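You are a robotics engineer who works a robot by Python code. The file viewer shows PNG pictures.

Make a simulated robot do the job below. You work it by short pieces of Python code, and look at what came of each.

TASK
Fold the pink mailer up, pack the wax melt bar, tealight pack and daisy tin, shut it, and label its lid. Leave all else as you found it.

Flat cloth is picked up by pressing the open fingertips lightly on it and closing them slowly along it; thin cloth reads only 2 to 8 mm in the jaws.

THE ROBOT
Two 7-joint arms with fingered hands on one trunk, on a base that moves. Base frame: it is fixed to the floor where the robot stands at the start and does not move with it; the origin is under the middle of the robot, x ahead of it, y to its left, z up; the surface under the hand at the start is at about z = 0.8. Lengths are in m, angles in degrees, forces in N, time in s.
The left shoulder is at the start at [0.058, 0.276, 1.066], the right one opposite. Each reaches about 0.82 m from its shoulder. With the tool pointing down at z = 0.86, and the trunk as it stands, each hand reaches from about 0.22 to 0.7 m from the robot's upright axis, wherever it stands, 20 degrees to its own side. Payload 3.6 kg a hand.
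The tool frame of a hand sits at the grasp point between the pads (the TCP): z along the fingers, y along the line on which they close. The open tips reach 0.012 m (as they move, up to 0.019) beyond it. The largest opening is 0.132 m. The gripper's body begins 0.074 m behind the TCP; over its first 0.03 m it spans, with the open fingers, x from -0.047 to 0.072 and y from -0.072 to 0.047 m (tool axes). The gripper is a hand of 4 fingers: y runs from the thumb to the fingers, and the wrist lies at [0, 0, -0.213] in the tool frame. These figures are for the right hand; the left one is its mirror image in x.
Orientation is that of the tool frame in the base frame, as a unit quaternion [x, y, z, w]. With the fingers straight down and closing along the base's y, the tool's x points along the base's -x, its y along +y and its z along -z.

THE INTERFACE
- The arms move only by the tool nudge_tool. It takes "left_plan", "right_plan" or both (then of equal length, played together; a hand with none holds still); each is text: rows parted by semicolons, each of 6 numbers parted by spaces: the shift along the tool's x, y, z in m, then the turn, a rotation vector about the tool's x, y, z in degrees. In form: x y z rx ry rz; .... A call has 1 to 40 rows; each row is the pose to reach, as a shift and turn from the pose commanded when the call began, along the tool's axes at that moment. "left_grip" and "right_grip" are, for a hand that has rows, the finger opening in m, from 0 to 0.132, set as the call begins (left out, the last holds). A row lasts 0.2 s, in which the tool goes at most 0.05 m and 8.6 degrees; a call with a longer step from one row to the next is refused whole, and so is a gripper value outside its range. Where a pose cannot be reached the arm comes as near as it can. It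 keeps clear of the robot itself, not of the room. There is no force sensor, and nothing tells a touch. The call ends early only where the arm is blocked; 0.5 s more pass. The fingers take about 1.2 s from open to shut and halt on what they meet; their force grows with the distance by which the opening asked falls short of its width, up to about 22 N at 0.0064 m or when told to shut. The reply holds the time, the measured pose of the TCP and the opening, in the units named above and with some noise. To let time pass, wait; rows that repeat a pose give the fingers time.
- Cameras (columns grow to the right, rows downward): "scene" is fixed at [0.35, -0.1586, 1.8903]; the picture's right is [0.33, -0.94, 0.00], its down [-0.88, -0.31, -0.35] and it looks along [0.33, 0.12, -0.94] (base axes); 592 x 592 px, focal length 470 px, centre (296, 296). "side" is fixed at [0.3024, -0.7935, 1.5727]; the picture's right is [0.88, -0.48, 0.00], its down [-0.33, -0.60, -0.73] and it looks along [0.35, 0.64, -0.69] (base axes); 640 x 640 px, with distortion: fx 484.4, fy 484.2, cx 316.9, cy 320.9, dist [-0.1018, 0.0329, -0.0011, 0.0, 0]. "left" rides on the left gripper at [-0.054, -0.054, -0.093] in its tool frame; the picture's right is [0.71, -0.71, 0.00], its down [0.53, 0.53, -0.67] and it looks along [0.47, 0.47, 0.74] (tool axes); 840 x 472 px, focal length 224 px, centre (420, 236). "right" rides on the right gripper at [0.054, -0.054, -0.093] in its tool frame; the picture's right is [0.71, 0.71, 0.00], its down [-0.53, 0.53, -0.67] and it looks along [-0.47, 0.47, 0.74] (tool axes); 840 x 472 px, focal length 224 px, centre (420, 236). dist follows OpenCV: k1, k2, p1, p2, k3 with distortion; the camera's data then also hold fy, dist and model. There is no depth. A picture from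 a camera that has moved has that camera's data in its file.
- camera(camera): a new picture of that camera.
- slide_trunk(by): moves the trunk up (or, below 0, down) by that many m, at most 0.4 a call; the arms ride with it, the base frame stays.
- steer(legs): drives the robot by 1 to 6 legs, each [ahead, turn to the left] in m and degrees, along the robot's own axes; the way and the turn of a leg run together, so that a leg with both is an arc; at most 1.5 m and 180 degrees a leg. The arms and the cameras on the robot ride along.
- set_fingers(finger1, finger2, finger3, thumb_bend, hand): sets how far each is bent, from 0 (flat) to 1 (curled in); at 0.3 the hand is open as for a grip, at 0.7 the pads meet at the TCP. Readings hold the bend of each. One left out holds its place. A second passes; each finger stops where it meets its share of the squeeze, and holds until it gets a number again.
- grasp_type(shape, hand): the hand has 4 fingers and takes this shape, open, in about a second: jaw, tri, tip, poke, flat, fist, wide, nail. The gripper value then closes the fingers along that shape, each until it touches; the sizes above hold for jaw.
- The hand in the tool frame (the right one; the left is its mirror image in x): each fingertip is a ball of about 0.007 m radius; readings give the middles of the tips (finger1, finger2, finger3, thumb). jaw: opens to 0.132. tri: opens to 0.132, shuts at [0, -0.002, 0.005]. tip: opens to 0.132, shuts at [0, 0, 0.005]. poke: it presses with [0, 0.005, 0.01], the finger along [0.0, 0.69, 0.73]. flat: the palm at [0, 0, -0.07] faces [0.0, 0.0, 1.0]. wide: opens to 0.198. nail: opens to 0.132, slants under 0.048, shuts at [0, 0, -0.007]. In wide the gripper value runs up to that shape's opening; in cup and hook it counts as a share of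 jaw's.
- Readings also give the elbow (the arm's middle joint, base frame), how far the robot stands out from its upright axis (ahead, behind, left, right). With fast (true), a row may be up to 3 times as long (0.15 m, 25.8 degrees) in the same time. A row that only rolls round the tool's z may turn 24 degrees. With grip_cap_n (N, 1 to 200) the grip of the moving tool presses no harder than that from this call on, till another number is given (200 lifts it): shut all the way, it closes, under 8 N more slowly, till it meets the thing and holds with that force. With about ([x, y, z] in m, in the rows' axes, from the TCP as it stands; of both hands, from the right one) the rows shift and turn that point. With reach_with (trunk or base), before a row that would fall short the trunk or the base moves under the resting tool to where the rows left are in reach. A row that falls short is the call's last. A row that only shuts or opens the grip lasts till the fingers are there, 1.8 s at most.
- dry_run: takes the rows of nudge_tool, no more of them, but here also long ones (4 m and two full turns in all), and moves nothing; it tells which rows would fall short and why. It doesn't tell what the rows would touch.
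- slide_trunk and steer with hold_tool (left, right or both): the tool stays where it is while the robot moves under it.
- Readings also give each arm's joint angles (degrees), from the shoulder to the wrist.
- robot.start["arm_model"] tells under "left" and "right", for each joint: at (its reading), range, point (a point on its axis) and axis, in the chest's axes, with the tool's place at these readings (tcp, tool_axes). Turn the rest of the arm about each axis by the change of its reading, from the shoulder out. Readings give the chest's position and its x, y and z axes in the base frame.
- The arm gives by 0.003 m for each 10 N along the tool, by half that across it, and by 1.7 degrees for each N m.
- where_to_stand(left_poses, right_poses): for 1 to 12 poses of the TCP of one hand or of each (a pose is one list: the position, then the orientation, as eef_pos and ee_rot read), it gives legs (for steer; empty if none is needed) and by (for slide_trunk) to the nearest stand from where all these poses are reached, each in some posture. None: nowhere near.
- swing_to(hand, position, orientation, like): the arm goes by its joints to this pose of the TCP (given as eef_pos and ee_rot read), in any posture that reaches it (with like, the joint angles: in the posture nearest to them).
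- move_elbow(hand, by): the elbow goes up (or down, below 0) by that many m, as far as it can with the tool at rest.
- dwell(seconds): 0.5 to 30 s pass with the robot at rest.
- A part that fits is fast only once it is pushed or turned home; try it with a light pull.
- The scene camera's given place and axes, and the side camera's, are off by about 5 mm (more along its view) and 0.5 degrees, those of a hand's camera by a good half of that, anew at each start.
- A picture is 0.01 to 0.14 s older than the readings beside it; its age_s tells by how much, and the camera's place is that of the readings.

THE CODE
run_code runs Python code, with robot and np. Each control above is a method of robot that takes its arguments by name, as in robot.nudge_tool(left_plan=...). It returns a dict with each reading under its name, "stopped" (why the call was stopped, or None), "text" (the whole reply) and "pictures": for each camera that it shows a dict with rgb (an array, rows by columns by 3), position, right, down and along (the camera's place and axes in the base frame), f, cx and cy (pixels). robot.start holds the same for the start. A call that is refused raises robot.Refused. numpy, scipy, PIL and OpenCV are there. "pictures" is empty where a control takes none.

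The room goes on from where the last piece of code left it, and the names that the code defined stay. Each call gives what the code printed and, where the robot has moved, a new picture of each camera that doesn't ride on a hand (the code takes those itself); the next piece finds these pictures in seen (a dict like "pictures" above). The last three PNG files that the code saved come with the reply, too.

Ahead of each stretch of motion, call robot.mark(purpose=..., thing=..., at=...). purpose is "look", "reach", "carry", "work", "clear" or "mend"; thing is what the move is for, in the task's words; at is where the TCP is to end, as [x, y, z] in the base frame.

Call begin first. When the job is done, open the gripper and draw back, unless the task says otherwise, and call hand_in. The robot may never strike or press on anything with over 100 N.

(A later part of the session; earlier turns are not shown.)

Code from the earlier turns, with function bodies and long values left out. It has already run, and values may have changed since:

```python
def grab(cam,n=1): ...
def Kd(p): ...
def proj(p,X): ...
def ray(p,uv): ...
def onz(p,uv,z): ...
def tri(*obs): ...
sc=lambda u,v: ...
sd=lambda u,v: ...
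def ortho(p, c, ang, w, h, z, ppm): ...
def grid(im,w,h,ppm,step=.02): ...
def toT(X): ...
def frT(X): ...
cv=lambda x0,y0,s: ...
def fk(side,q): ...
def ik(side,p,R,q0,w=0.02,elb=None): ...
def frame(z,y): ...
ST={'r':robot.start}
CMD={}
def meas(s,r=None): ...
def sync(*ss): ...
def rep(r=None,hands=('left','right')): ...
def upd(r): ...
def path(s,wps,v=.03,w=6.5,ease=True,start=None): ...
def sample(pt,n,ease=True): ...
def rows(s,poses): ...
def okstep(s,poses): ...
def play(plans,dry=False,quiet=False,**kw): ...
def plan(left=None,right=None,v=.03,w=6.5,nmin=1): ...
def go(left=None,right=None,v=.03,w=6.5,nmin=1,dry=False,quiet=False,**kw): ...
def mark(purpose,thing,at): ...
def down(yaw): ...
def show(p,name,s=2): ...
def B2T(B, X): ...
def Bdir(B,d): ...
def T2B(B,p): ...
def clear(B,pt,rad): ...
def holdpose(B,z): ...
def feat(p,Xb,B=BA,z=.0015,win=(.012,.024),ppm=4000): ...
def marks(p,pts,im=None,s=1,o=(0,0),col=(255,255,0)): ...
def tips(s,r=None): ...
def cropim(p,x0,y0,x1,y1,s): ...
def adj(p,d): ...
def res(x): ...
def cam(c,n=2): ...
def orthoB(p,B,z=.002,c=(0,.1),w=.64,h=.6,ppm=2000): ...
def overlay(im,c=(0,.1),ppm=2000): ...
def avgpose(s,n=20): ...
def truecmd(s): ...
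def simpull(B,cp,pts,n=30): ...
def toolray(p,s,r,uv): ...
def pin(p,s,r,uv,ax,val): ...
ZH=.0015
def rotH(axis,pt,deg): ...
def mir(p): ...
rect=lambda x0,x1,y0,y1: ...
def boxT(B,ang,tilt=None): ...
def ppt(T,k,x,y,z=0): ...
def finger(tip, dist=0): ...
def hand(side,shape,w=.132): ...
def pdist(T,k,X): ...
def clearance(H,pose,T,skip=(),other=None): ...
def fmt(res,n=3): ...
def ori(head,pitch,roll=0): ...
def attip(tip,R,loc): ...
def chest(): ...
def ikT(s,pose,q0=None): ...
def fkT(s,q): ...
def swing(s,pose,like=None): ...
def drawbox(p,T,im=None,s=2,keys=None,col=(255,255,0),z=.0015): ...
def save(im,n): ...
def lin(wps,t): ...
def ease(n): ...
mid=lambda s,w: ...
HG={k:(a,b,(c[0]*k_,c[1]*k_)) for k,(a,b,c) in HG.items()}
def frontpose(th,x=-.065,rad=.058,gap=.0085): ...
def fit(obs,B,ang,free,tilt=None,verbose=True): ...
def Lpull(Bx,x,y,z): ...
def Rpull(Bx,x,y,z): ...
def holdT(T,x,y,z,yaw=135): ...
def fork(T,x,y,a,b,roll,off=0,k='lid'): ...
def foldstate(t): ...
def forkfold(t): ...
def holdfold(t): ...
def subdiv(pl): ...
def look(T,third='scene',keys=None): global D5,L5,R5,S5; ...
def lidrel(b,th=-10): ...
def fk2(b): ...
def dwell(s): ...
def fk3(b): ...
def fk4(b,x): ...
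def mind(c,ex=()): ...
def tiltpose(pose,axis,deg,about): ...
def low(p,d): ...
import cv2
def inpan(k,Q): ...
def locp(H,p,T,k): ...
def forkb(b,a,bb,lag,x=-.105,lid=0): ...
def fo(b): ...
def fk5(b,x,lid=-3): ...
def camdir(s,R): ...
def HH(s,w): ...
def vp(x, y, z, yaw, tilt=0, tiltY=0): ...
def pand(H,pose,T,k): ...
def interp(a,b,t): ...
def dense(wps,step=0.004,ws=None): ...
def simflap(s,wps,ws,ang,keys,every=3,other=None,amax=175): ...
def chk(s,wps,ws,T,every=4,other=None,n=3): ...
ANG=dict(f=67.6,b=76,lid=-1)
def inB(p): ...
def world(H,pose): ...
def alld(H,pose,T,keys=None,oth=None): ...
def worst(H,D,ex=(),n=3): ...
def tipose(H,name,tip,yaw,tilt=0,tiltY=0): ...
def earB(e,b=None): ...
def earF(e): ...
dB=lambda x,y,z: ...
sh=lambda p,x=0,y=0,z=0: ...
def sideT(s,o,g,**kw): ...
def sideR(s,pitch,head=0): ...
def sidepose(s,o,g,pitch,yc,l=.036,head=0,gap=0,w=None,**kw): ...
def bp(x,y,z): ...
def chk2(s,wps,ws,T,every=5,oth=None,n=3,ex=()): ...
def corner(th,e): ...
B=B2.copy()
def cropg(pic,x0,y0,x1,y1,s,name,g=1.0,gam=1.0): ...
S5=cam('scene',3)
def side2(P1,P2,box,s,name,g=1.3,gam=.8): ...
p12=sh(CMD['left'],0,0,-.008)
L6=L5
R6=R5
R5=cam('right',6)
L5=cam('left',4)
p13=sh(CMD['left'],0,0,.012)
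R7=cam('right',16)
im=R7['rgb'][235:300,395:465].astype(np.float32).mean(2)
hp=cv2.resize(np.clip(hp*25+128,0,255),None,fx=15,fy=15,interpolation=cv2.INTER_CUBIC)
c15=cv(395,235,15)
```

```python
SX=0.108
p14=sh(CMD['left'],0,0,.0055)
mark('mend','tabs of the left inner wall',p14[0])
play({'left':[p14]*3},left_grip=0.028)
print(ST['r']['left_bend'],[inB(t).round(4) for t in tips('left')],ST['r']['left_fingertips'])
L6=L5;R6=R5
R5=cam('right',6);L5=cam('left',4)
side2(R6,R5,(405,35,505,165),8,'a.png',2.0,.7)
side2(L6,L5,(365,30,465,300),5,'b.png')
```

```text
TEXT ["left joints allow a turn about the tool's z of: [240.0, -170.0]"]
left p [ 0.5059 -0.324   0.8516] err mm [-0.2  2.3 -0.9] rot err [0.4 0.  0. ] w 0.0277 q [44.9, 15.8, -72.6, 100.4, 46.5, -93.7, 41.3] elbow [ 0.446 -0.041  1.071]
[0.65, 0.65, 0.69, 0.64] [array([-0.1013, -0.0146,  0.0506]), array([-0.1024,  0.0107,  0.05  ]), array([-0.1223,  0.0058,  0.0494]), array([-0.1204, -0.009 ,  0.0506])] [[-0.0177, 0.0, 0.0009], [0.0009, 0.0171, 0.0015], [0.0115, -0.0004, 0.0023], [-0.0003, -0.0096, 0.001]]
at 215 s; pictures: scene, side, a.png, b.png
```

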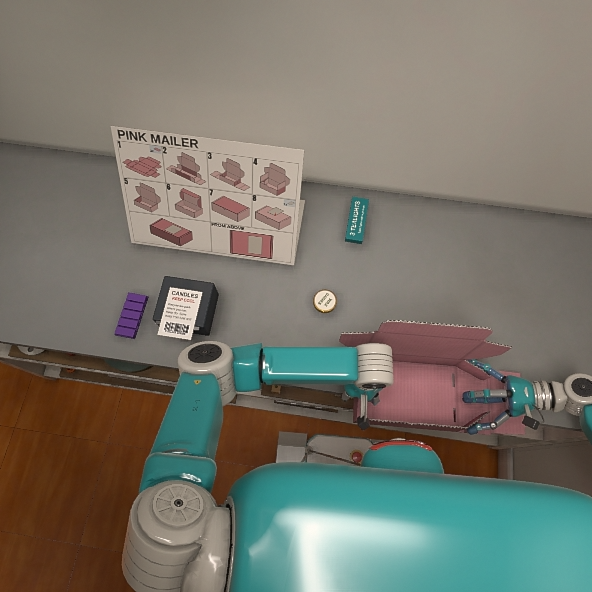

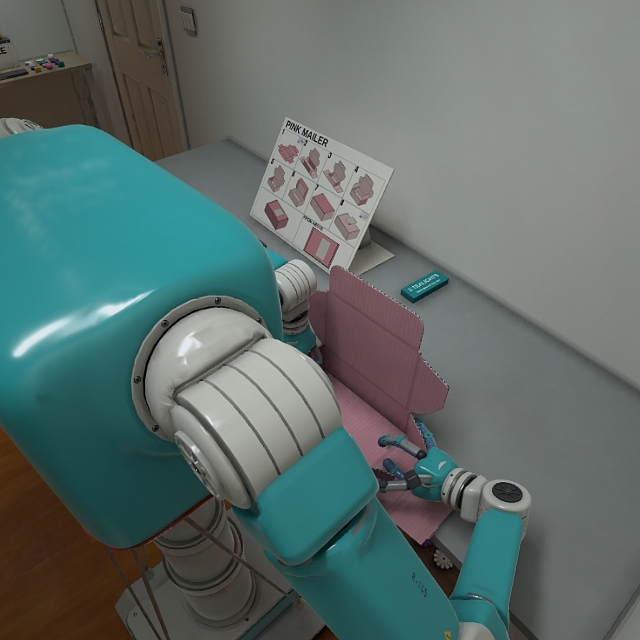

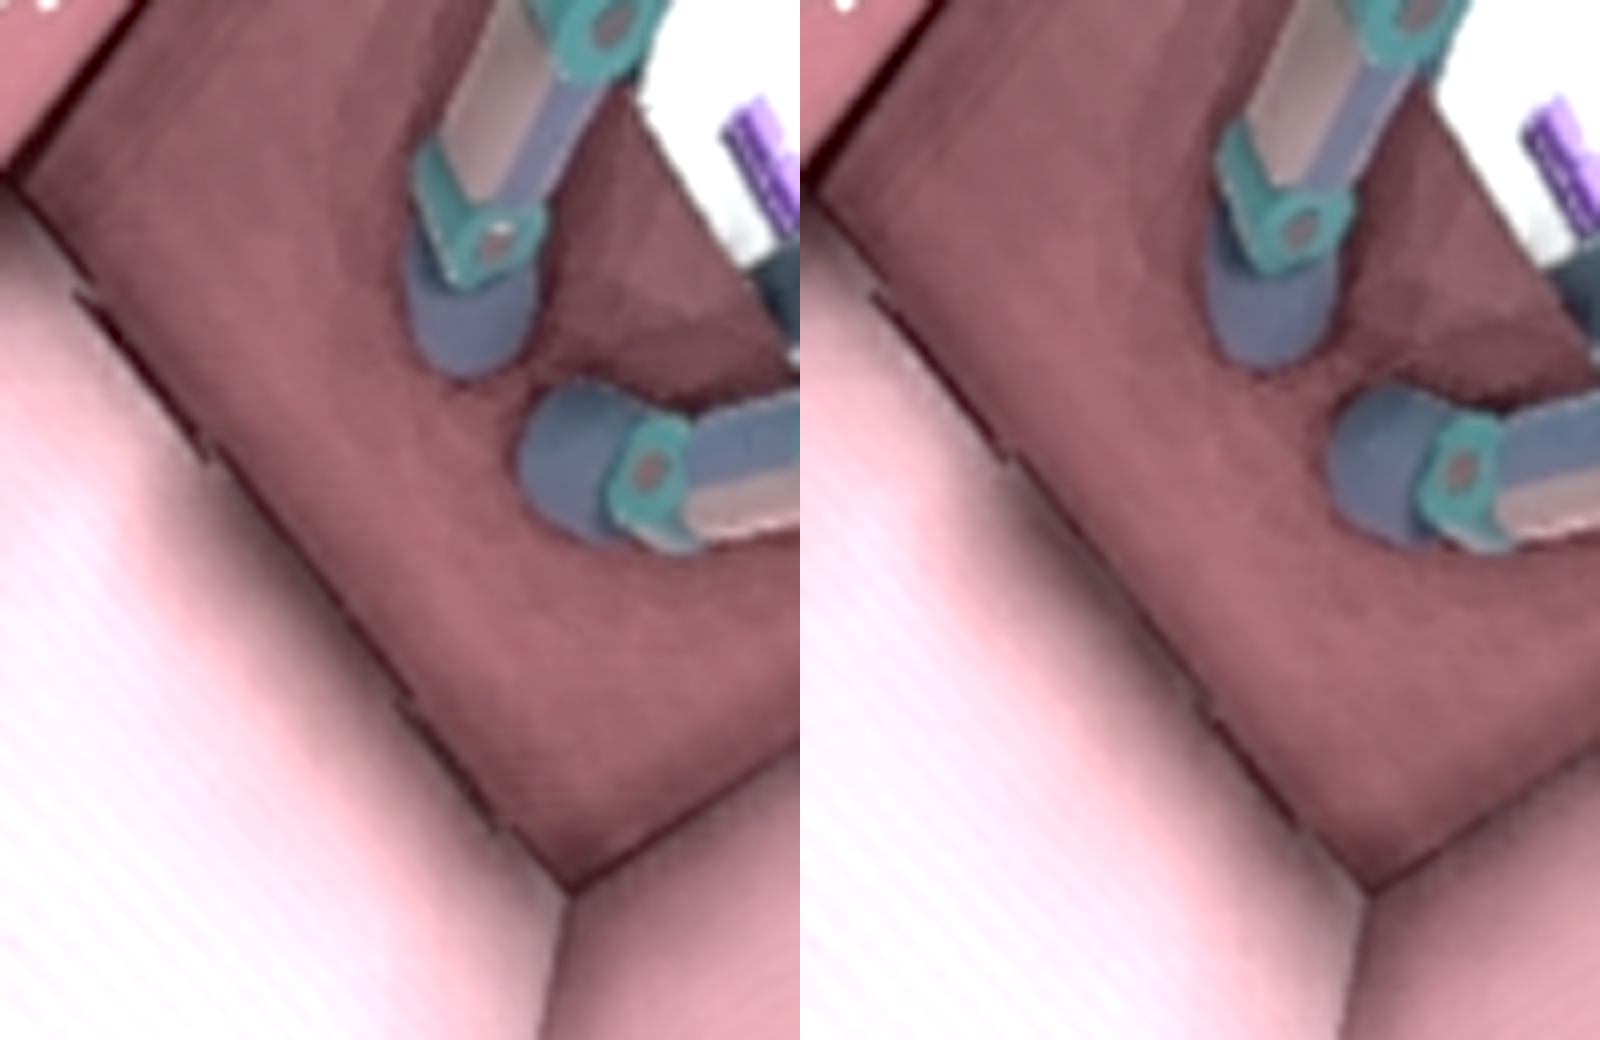

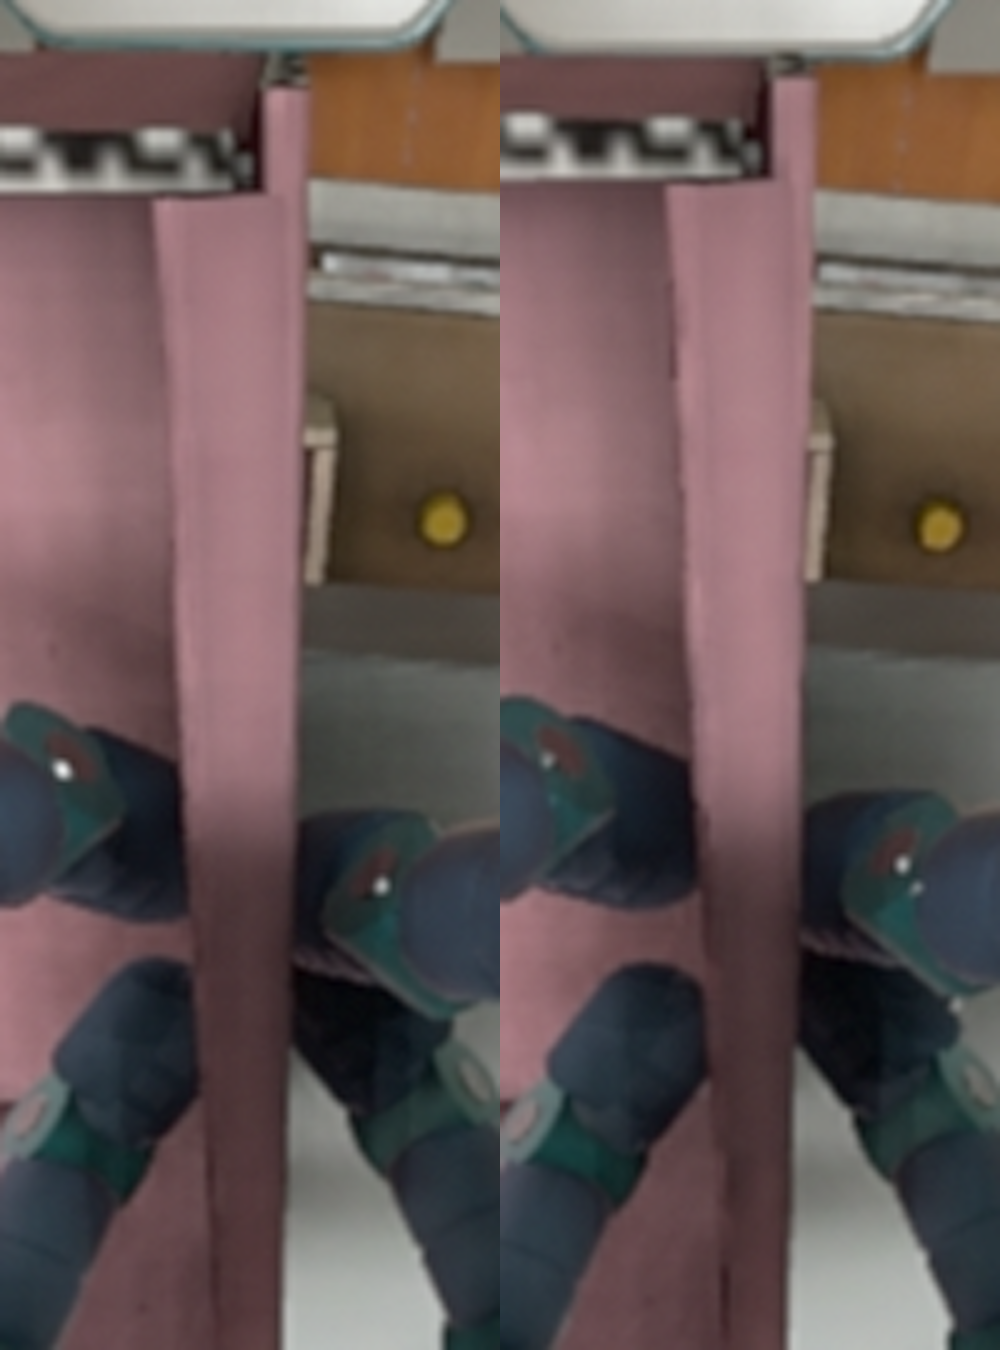

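```python
p15=sh(CMD['left'],0,0,-.008)
play(plan(left=[p15],nmin=3))
print(ST['r']['left_bend'],[inB(t).round(4) for t in tips('left')],ST['r']['left_fingertips'])
L6=L5;R6=R5
R5=cam('right',6);L5=cam('left',4)
side2(R6,R5,(405,35,505,165),8,'a.png',2.0,.7)
side2(L6,L5,(365,30,465,300),5,'b.png')
```

```text
TEXT ["left joints allow a turn about the tool's z of: [240.0, -170.0]"]
left p [ 0.506  -0.3257  0.8459] err mm [-0.1  0.7  1.4] rot err [ 0.3 -0.   0. ] w 0.0283 q [44.6, 15.6, -73.1, 99.4, 46.0, -92.8, 40.8] elbow [ 0.444 -0.043  1.066]
[0.65, 0.65, 0.69, 0.64] [array([-0.0991, -0.0144,  0.0441]), array([-0.0993,  0.0111,  0.0442]), array([-0.1206,  0.0058,  0.0436]), array([-0.1188, -0.0091,  0.0449])] [[-0.018, 0.0005, 0.0017], [0.0002, 0.0184, 0.0017], [0.0115, -0.0004, 0.0023], [-0.0003, -0.0096, 0.001]]
at 216 s; pictures: scene, side, a.png, b.png
```

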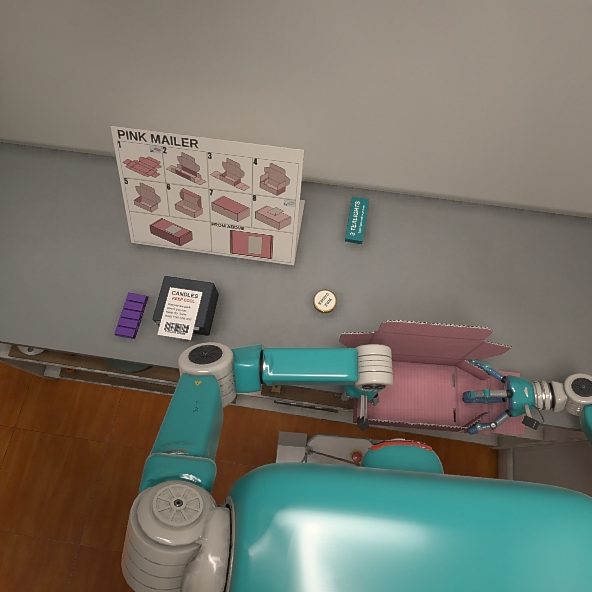

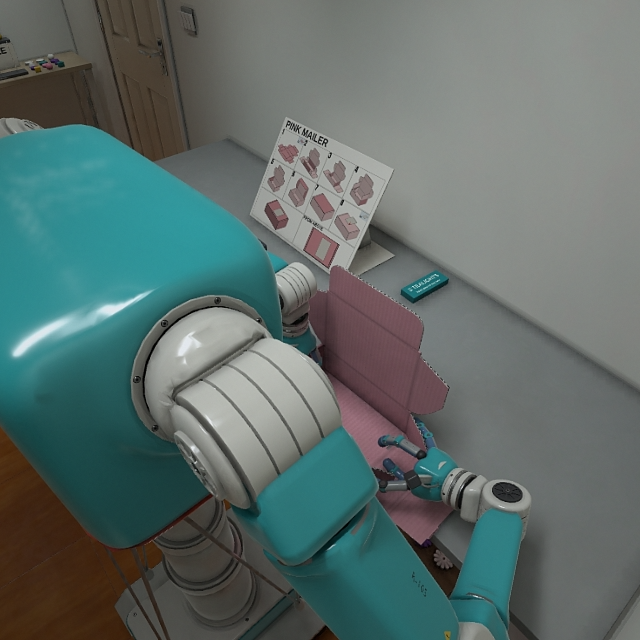

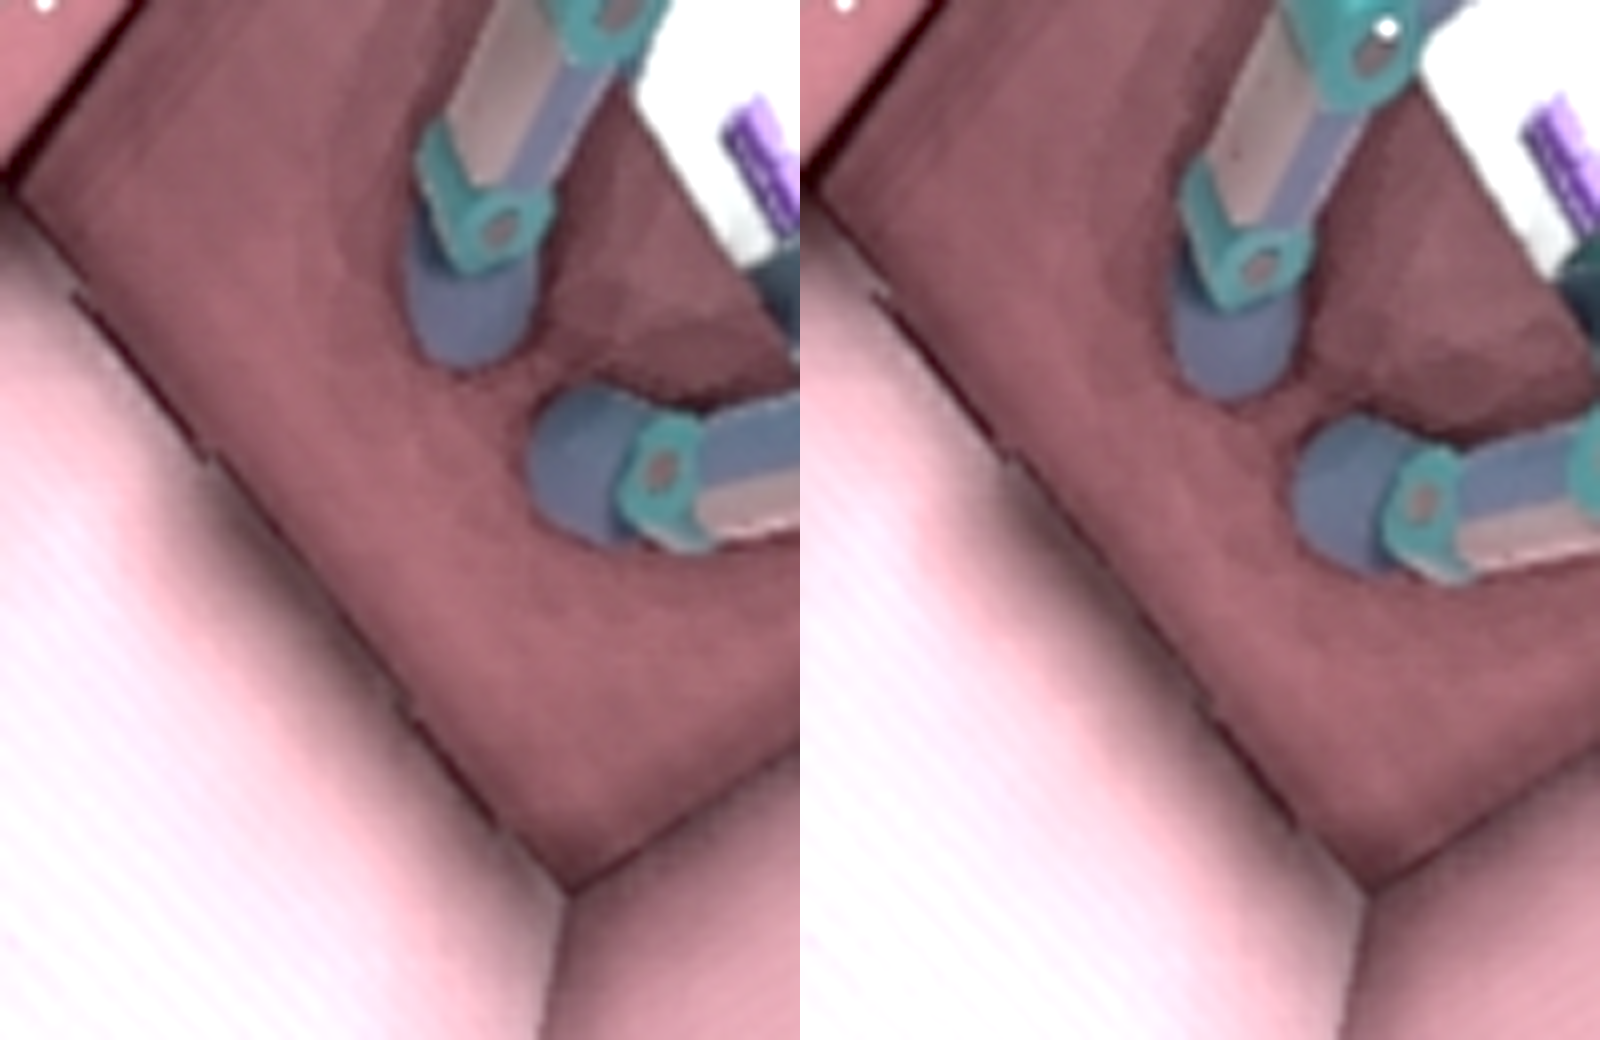

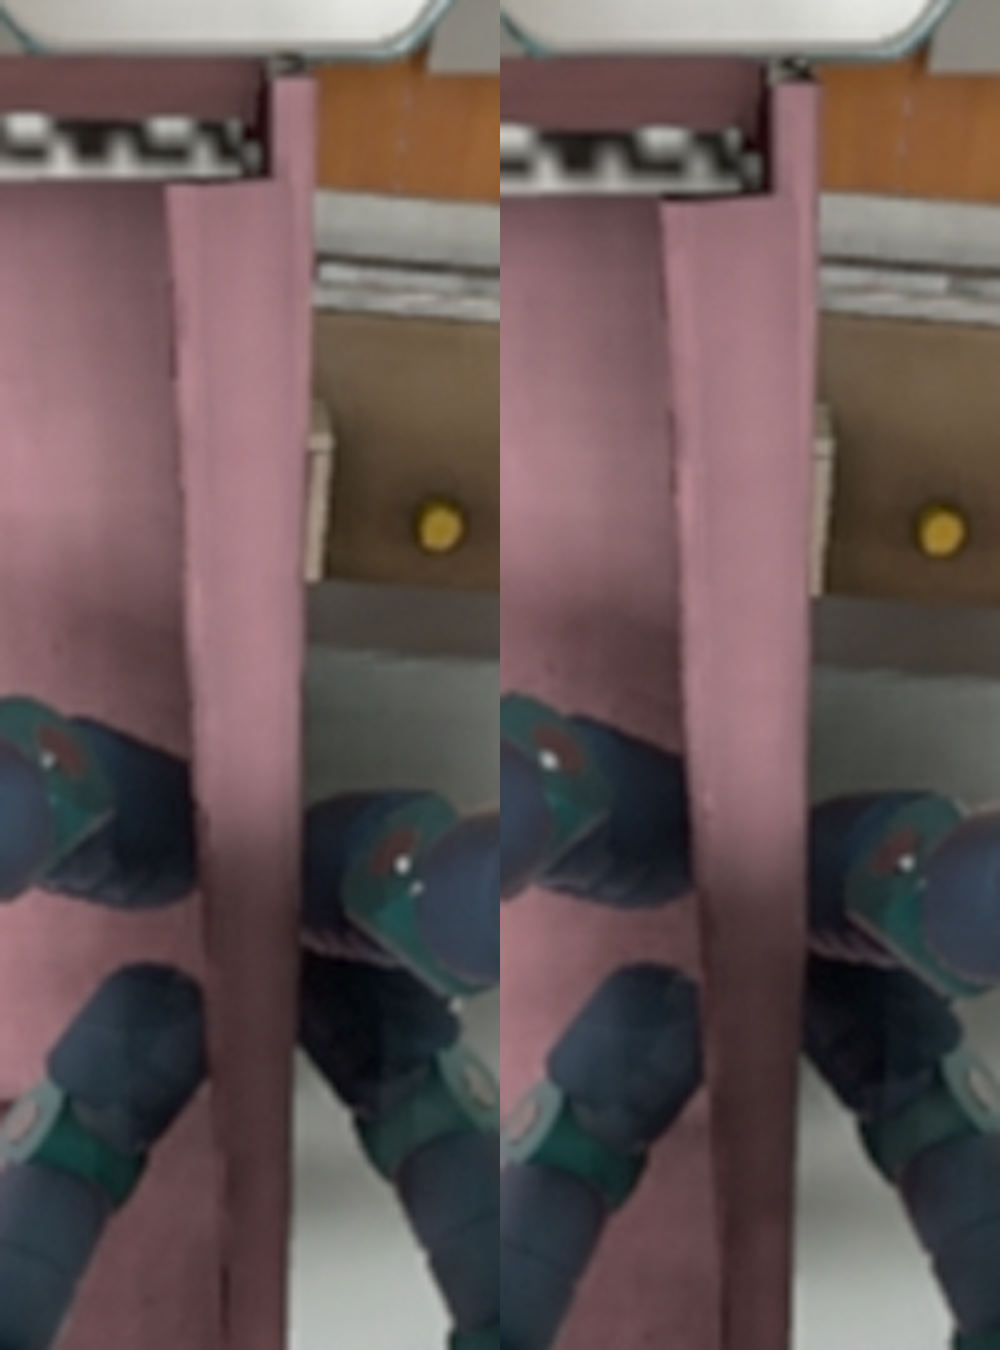

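```python
R7=cam('right',6); D7=cam('side',3)
im=cv2.resize(R7['rgb'][0:200,400:680],None,fx=5,fy=5,interpolation=cv2.INTER_CUBIC)
p,R=meas('left')
def dot(im,P,col,x0=400,y0=0,s=5,pic=None):
    uv=proj(pic or R7,frT(P)[None])[0]; cv2.circle(im,(int((uv[0]+.5-x0)*s),int((uv[1]+.5-y0)*s)),3,col,-1)
a=np.array([1,1,0])/2**.5   # tool direction that points to the back
for z in (-.07,-.08,-.09,-.10,-.11):
    for rr in (-.05,-.04,-.03,-.02,0,.02,.03,.04,.05):
        dot(im,p+R@(a*rr+[0,0,z]),(255,255,0) if rr else (255,0,0))
save(im,'a.png'); print(inB(p+R@a*.1)-inB(p))
```

```text
[-0.      0.1     0.0001]
at 216 s; pictures: a.png
```

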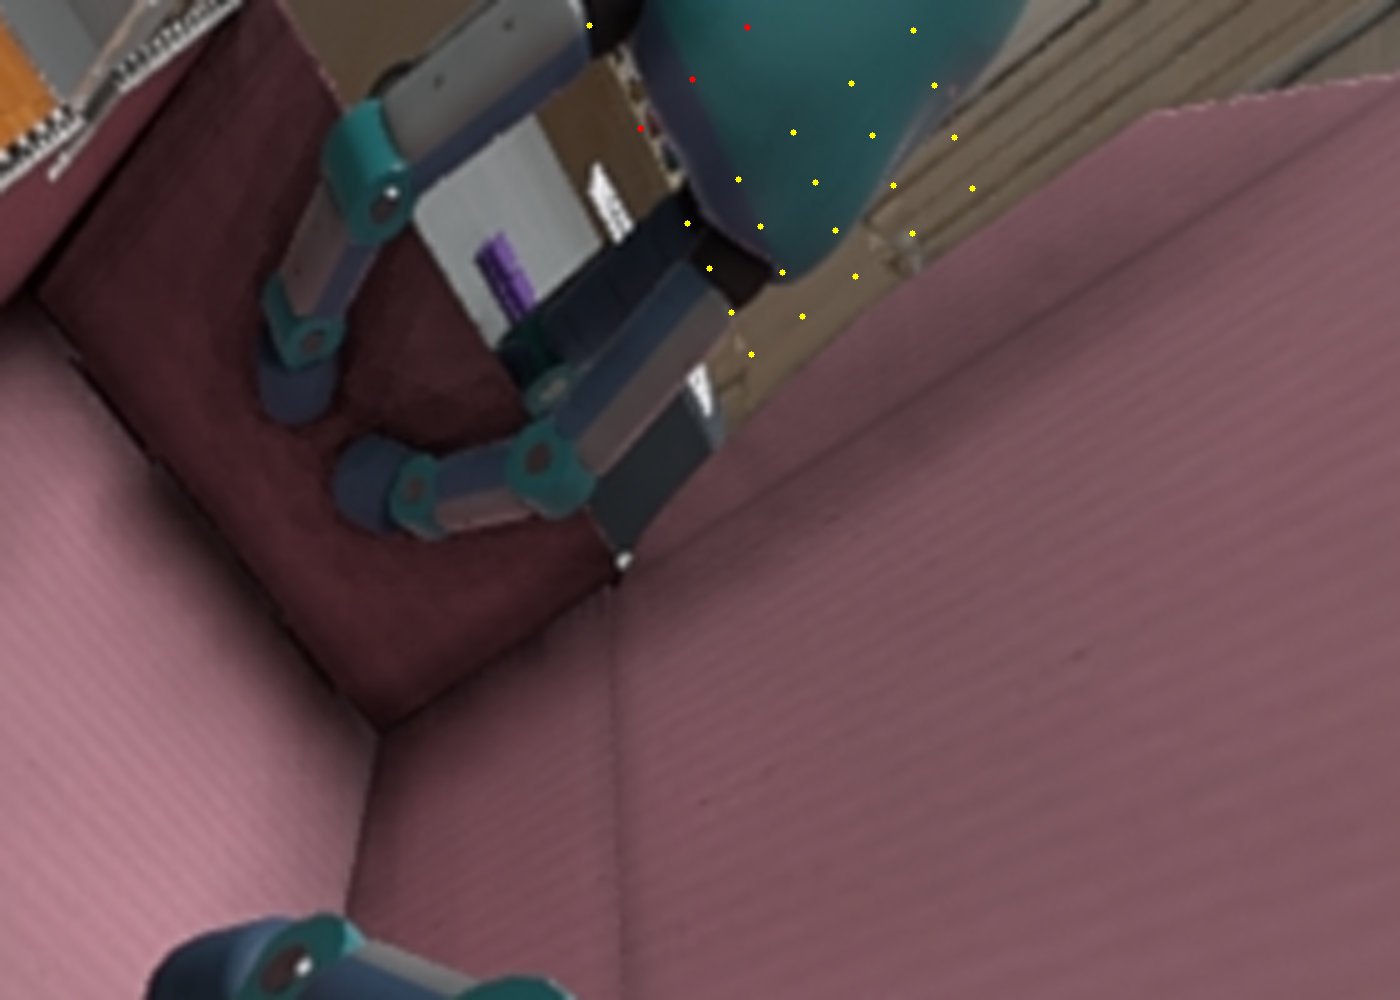

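```python
import inspect
T=sideT('left',90,175,eFR=40,eBR=28)
look(T)
rep()
print(inB(meas('left')[0]), [inB(t).round(4) for t in tips('left')])
save(L5['rgb'],'a.png') if False else None
cropg(L5,0,0,840,472,2,'a.png')
cropg(R5,0,0,840,472,2,'b.png')
cropg(S5,250,240,560,480,4,'c.png')
```

```text
left p [ 0.506  -0.3257  0.8459] err mm [-0.1  0.7  1.4] rot err [ 0.3 -0.   0. ] w 0.0283 q [44.6, 15.6, -73.1, 99.4, 46.0, -92.8, 40.8] elbow [ 0.444 -0.043  1.066]
right p [ 0.5221 -0.5651  0.8489] err mm [2.3 1.1 1.9] rot err [-0.5 -0.1 -0.3] w 0.0556 q [1.6, 41.4, -26.8, 83.8, 117.8, -71.4, -16.8] elbow [ 0.297 -0.845  1.037]
[-0.1122 -0.0021  0.0459] [array([-0.0991, -0.0144,  0.0441]), array([-0.0993,  0.0111,  0.0442]), array([-0.1206,  0.0058,  0.0436]), array([-0.1188, -0.0091,  0.0449])]
at 216 s; pictures: a.png, b.png, c.png
```

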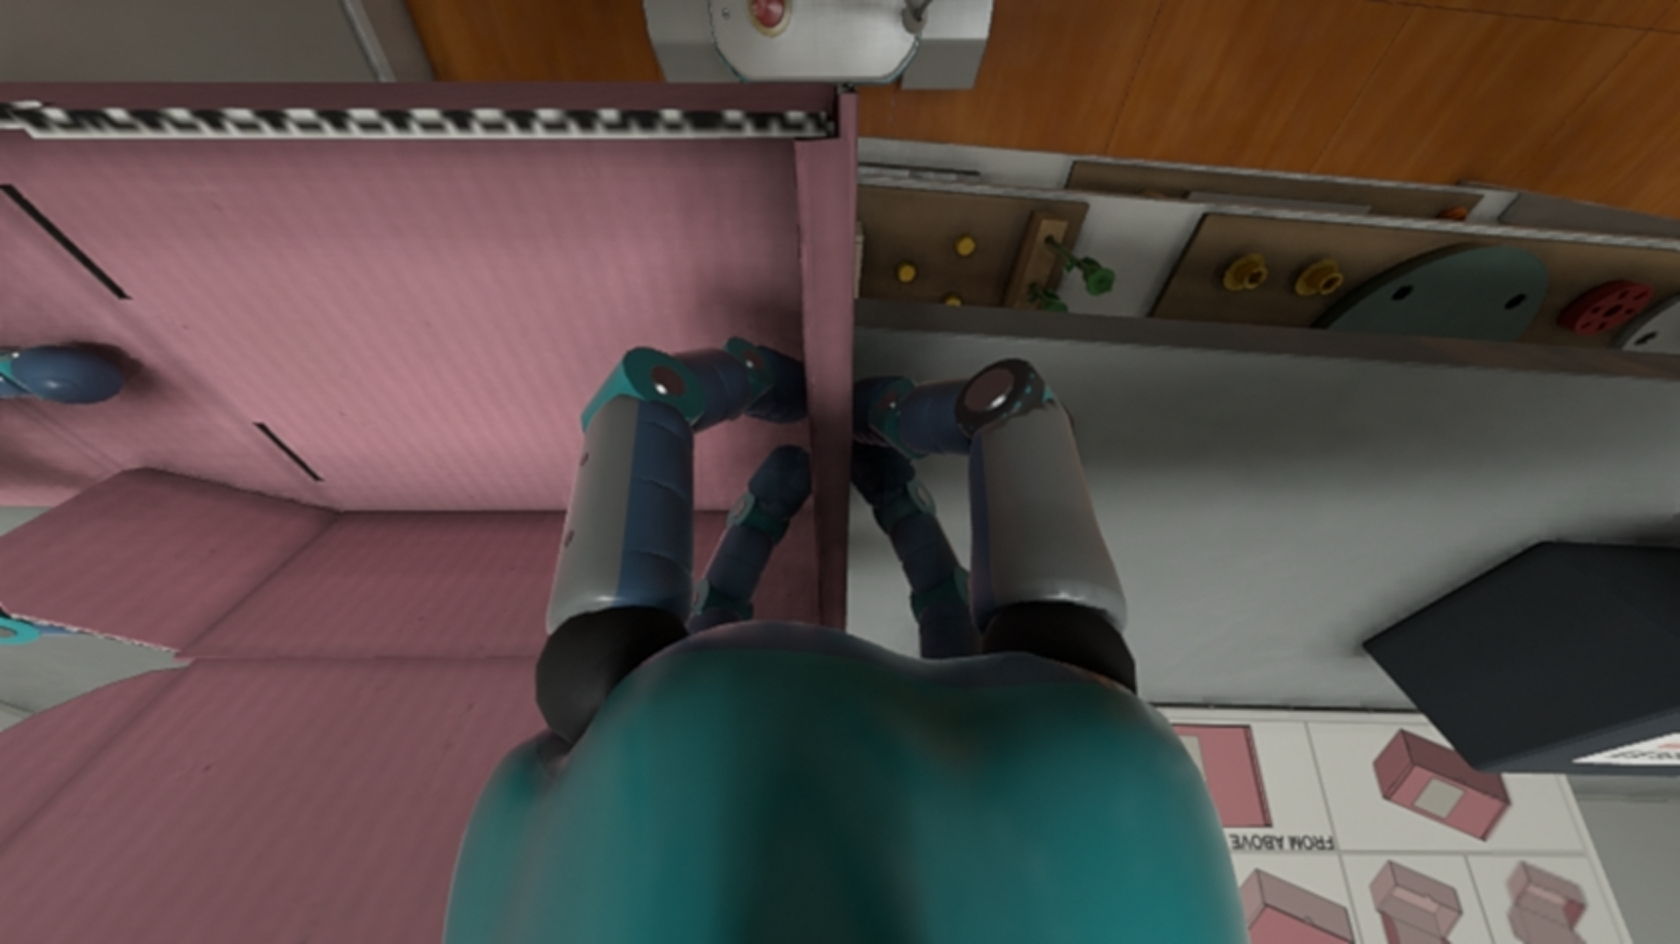

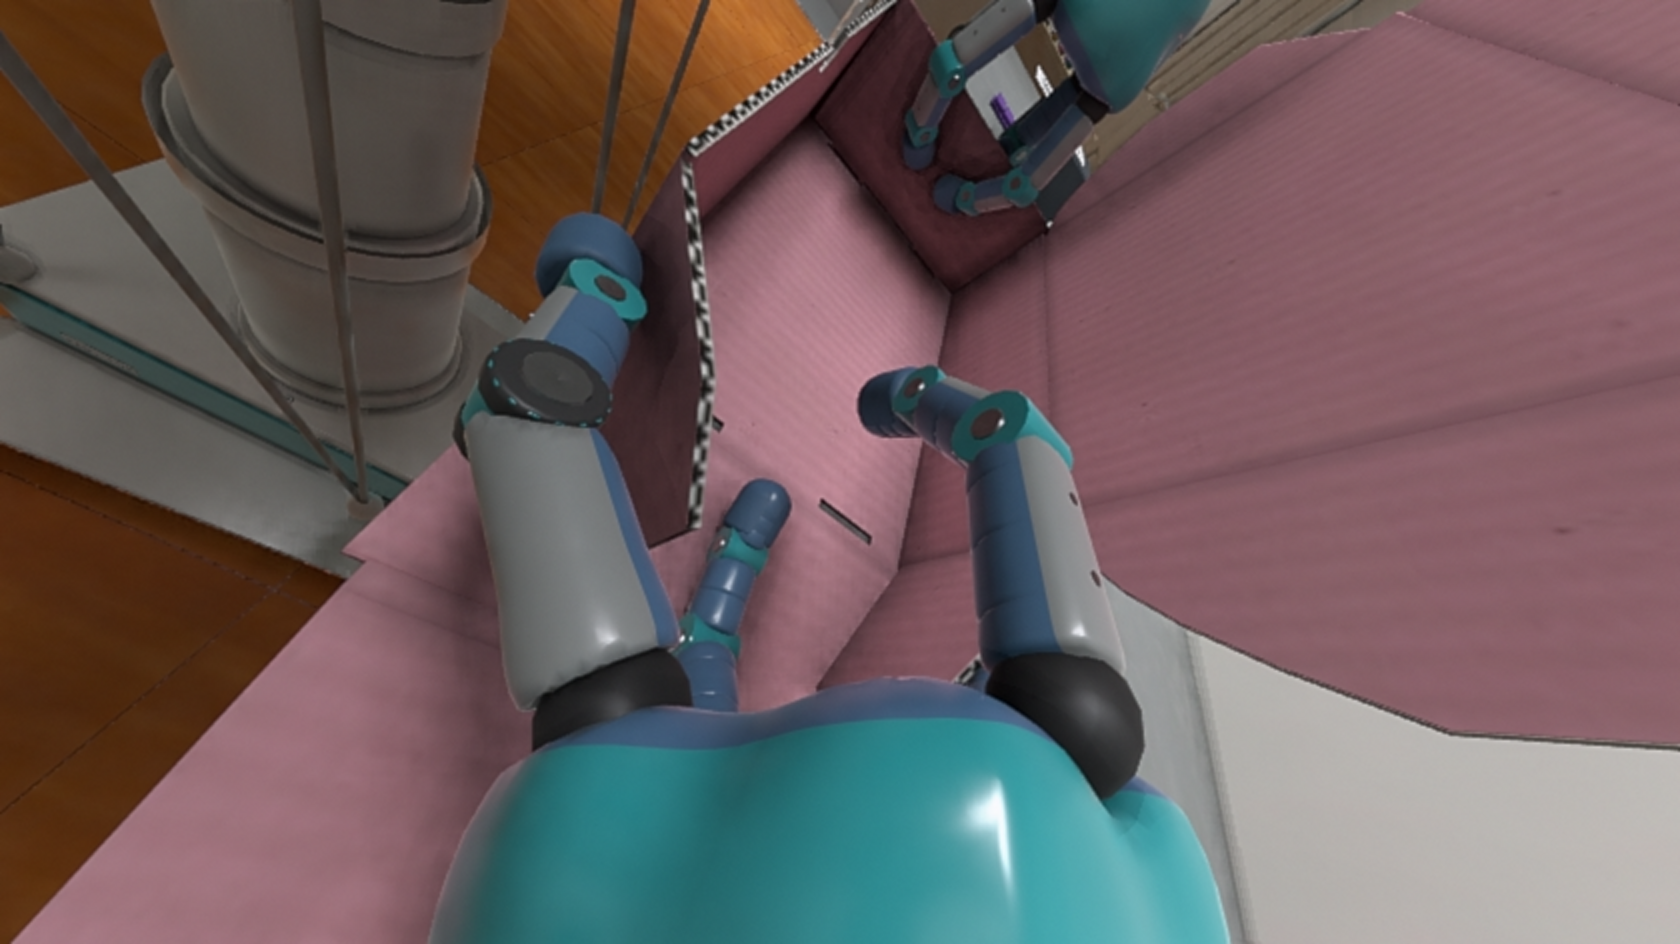

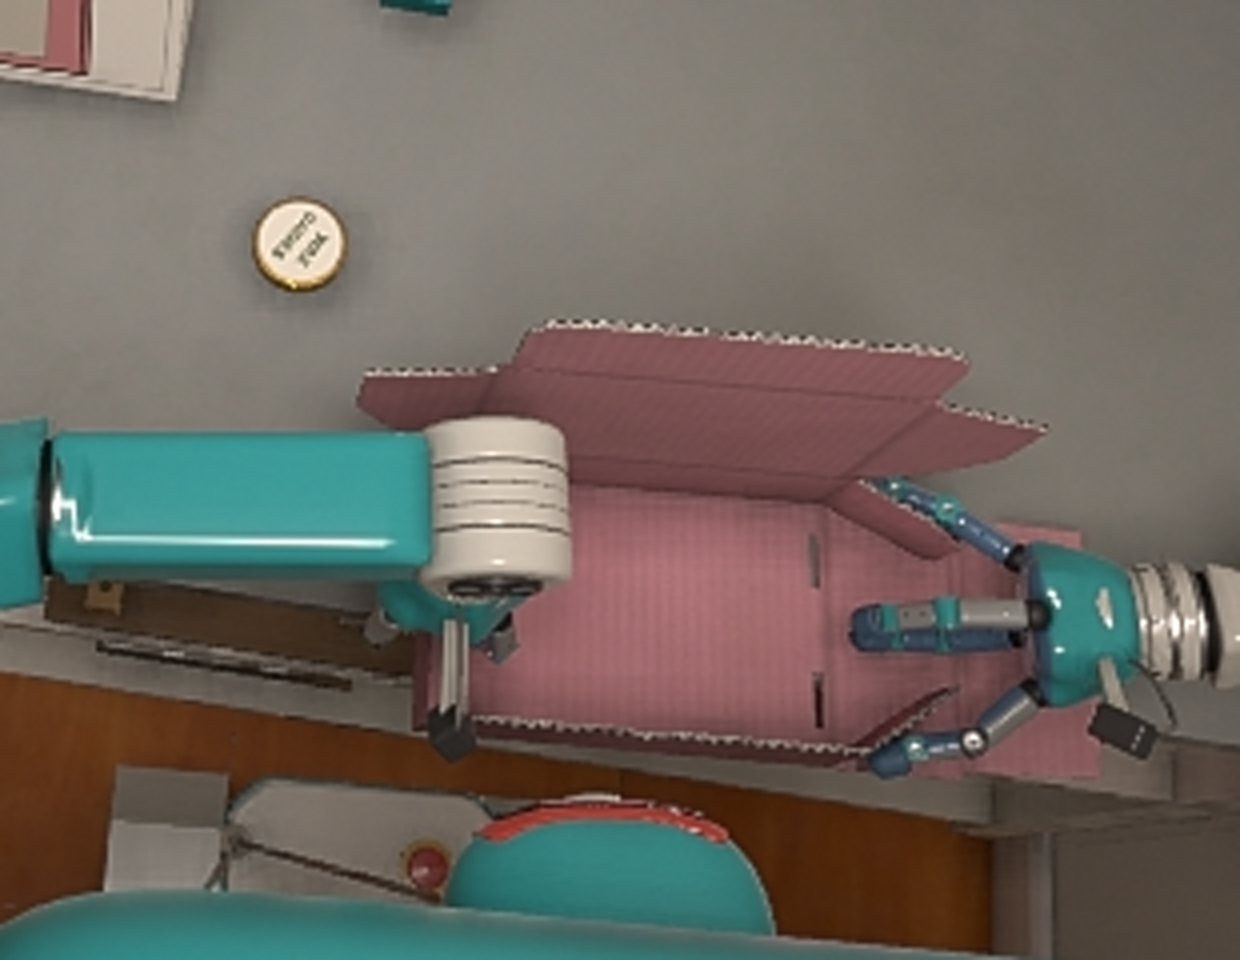

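```python
r=ST['r']
print(r['text'])
print(HG); print(ZH)
cropg(R5,395,0,545,165,7,'a.png',1.6,0.7)
cropg(L5,340,20,500,320,4,'b.png',1.5,0.8)
```

```text
clock: 216.0
left_eef_pos: [0.5569, -0.228, 0.8459]
left_ee_rot: [0.869, 0.495, 0.001, -0.002]
left_gripper_width: 0.0283
left_shape: jaw
left_bend: [0.65, 0.65, 0.69, 0.64]
left_fingertips: [[-0.018, 0.0005, 0.0017], [0.0002, 0.0184, 0.0017], [0.0115, -0.0004, 0.0023], [-0.0003, -0.0096, 0.001]]
left_joint angles: [44.6, 15.6, -73.1, 99.4, 46.0, -92.8, 40.8]
left_elbow: [0.4444, 0.0385, 1.066]
right_eef_pos: [0.6163, -0.4605, 0.8489]
right_ee_rot: [0.476, 0.651, 0.349, -0.477]
right_gripper_width: 0.0556
right_shape: fingers
right_bend: [0.64, 0.23, 0.55, 0.35]
right_fingertips: [[0.018, 0.0006, 0.0047], [0.0, 0.0798, 0.0024], [-0.0306, -0.0004, 0.0057], [0.0001, -0.0688, 0.0048]]
right_joint angles: [1.6, 41.4, -26.8, 83.8, 117.8, -71.4, -16.8]
right_elbow: [0.4461, -0.7772, 1.0373]
left joints allow a turn about the tool's z of: [240.0, -170.0]
trunk travel left (down, up): [-0.556, 0.119]
robot x, y, heading: [0.2749, -0.3257, 14.5]
stands out: [0.386, 0.259, 0.368, 0.553]
chest position: [0.2711, -0.3242, 1.2796]
chest axes: [[0.9684, 0.2496, -0.0033], [-0.2496, 0.9684, -0.0009], [0.003, 0.0017, 1.0]]
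{'f': ('base', (-1, 0, 0), (0.0, -0.0739286)), 'b': ('base', (1, 0, 0), (0.0, 0.0739286)), 'lid': ('b', (1, 0, 0), (0.0, 0.14468599999999998)), 'tuck': ('lid', (1, 0, 0), (0.0, 0.2898675)), 'eFR': ('f', (0, -1, 0), (0.11247850000000001, 0.0)), 'eBR': ('b', (0, -1, 0), (0.11247850000000001, 0.0)), 'wR': ('lid', (0, -1, 0), (0.104055, 0.0)), 'oR': ('base', (0, -1, 0), (0.114956, 0.0)), 'sR': ('oR', (0, -1, 0), (0.186308, 0.0)), 'iR': ('sR', (0, -1, 0), (0.193245, 0.0)), 'eFL': ('f', (0, 1, 0), (-0.11247850000000001, 0.0)), 'eBL': ('b', (0, 1, 0), (-0.11247850000000001, 0.0)), 'wL': ('lid', (0, 1, 0), (-0.104055, 0.0)), 'oL': ('base', (0, 1, 0), (-0.114956, 0.0)), 'sL': ('oL', (0, 1, 0), (-0.186308, 0.0)), 'iL': ('sL', (0, 1, 0), (-0.193245, 0.0))}
0.0015
at 216 s; pictures: a.png, b.png
```

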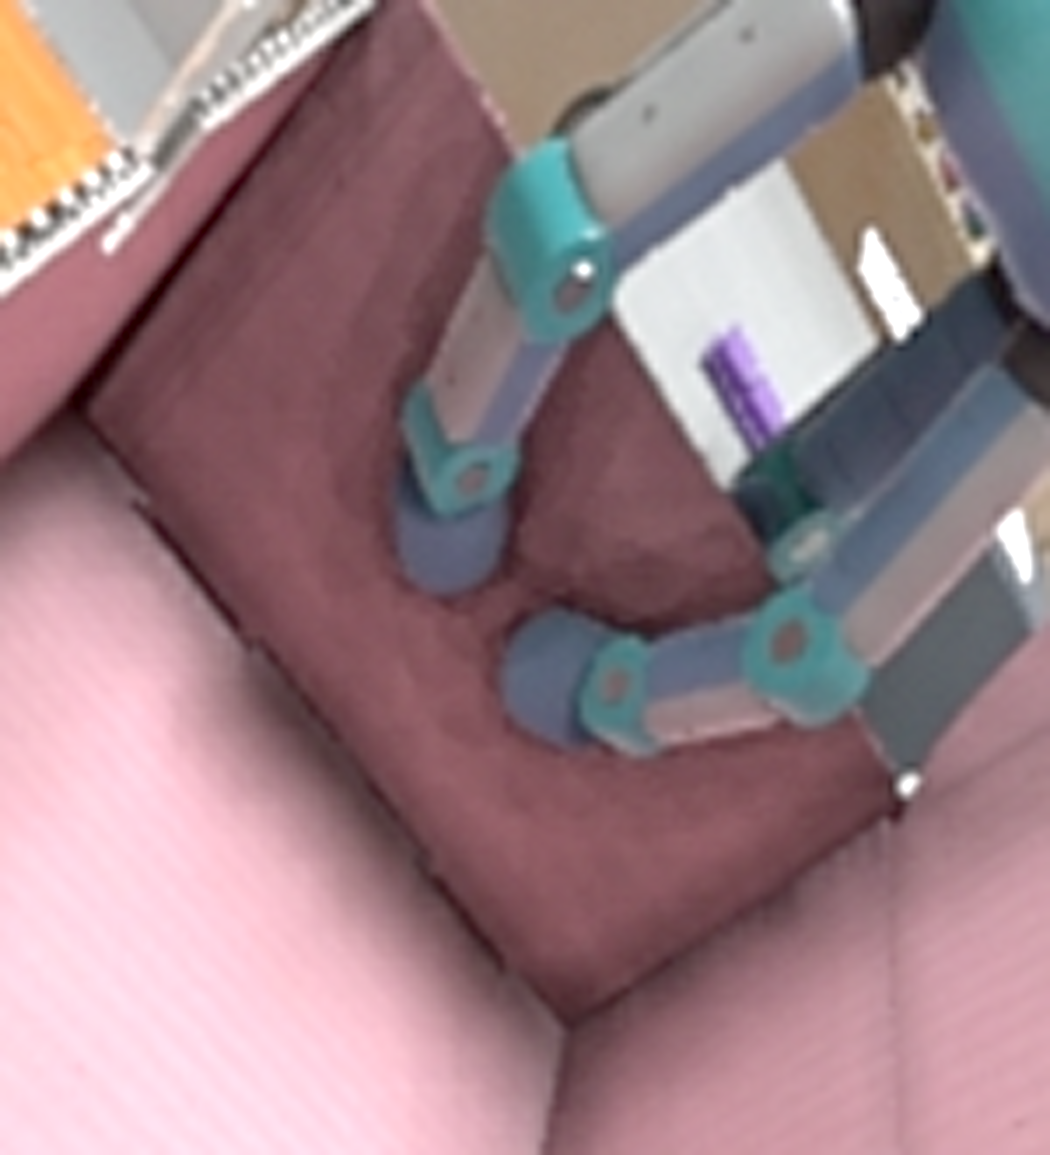

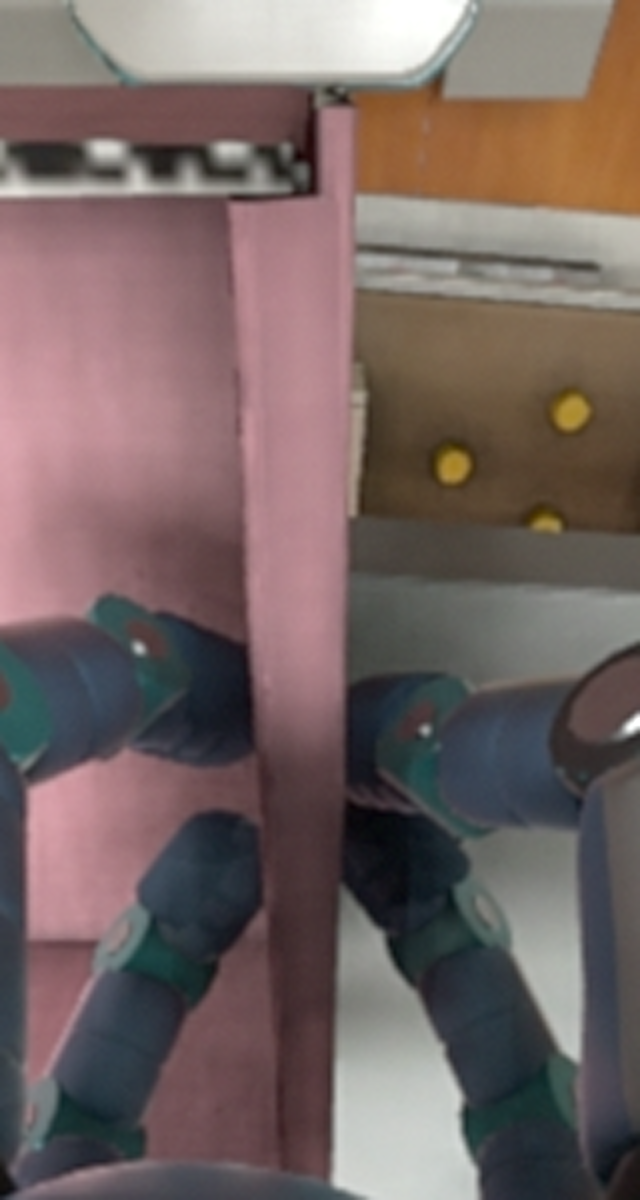

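```python
T=sideT('left',90,175,eFR=40,eBR=28)
T=boxT(B,dict(ANG,oL=90,sL=60,iL=120,eFR=40,eBR=28))
print(inB(CMD['left'][0]))
wps=[vp(-.111,.005,.042,45,0,-16),vp(-.1105,.012,.037,45,0,-33)]
pl=plan(left=wps,v=.02,w=4)
print(len(pl['left']))
play(pl,dry=True)
for p in wps+[vp(-.1105,.012,.025,45,0,-33)]:
    print(ikT('left',p))
    H=HH('left',0.022)
    print(worst(H,alld(H,p,T),ex=[(f,k) for f in('f1','f2','f3','th') for k in('iL','oL','eFL','eBL')],n=6))
    W=world(H,p); print('cam',[inB(x).round(3) for x in W[-3:]])
```

```text
[-0.1115 -0.002   0.0445]
9
dry: every row is in reach
left fingertips at the last pose, as now bent (base frame): [[0.563, -0.242, 0.829], [0.584, -0.236, 0.843], [0.575, -0.217, 0.839], [0.563, -0.221, 0.832]]
(array([ 43.6877,  15.4661, -80.4949, 104.3286,  28.0269, -92.0961,  48.7382]), np.float64(0.00402400182833224), array([ 0.436 , -0.0418,  1.0626]))
[(7, 'f3m', 'sL'), (24, 'f1tip', 'base'), (27, 'f1tip', 'table'), (28, 'palm', 'iL'), (29, 'f1p', 'f'), (31, 'palm', 'oL')]
cam [array([-0.111, -0.105,  0.117]), array([-0.111, -0.087,  0.132]), array([-0.111, -0.072,  0.143])]
(array([ 42.6347,  14.0543, -89.9672, 105.3306,   8.0506, -93.9261,  57.053 ]), np.float64(0.008195490548420305), array([ 0.4278, -0.0481,  1.0538]))
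[(4, 'palm', 'iL'), (4, 'palm', 'sL'), (8, 'palm', 'oL'), (9, 'palm', 'f'), (11, 'palm', 'eFL'), (16, 'f1tip', 'base')]
cam [array([-0.111, -0.115,  0.076]), array([-0.11 , -0.102,  0.096]), array([-0.11 , -0.091,  0.111])]
(array([ 41.8197,  13.7362, -90.6624, 103.2346,   7.1139, -92.1119,  57.2434]), np.float64(0.00837515343081051), array([ 0.4239, -0.0491,  1.0503]))
[(-8, 'palm', 'iL'), (-8, 'palm', 'sL'), (-4, 'palm', 'oL'), (-2, 'palm', 'f'), (-1, 'palm', 'eFL'), (4, 'f1tip', 'base')]
cam [array([-0.111, -0.115,  0.064]), array([-0.11 , -0.102,  0.084]), array([-0.11 , -0.091,  0.099])]
at 216 s; pictures: scene, side
```

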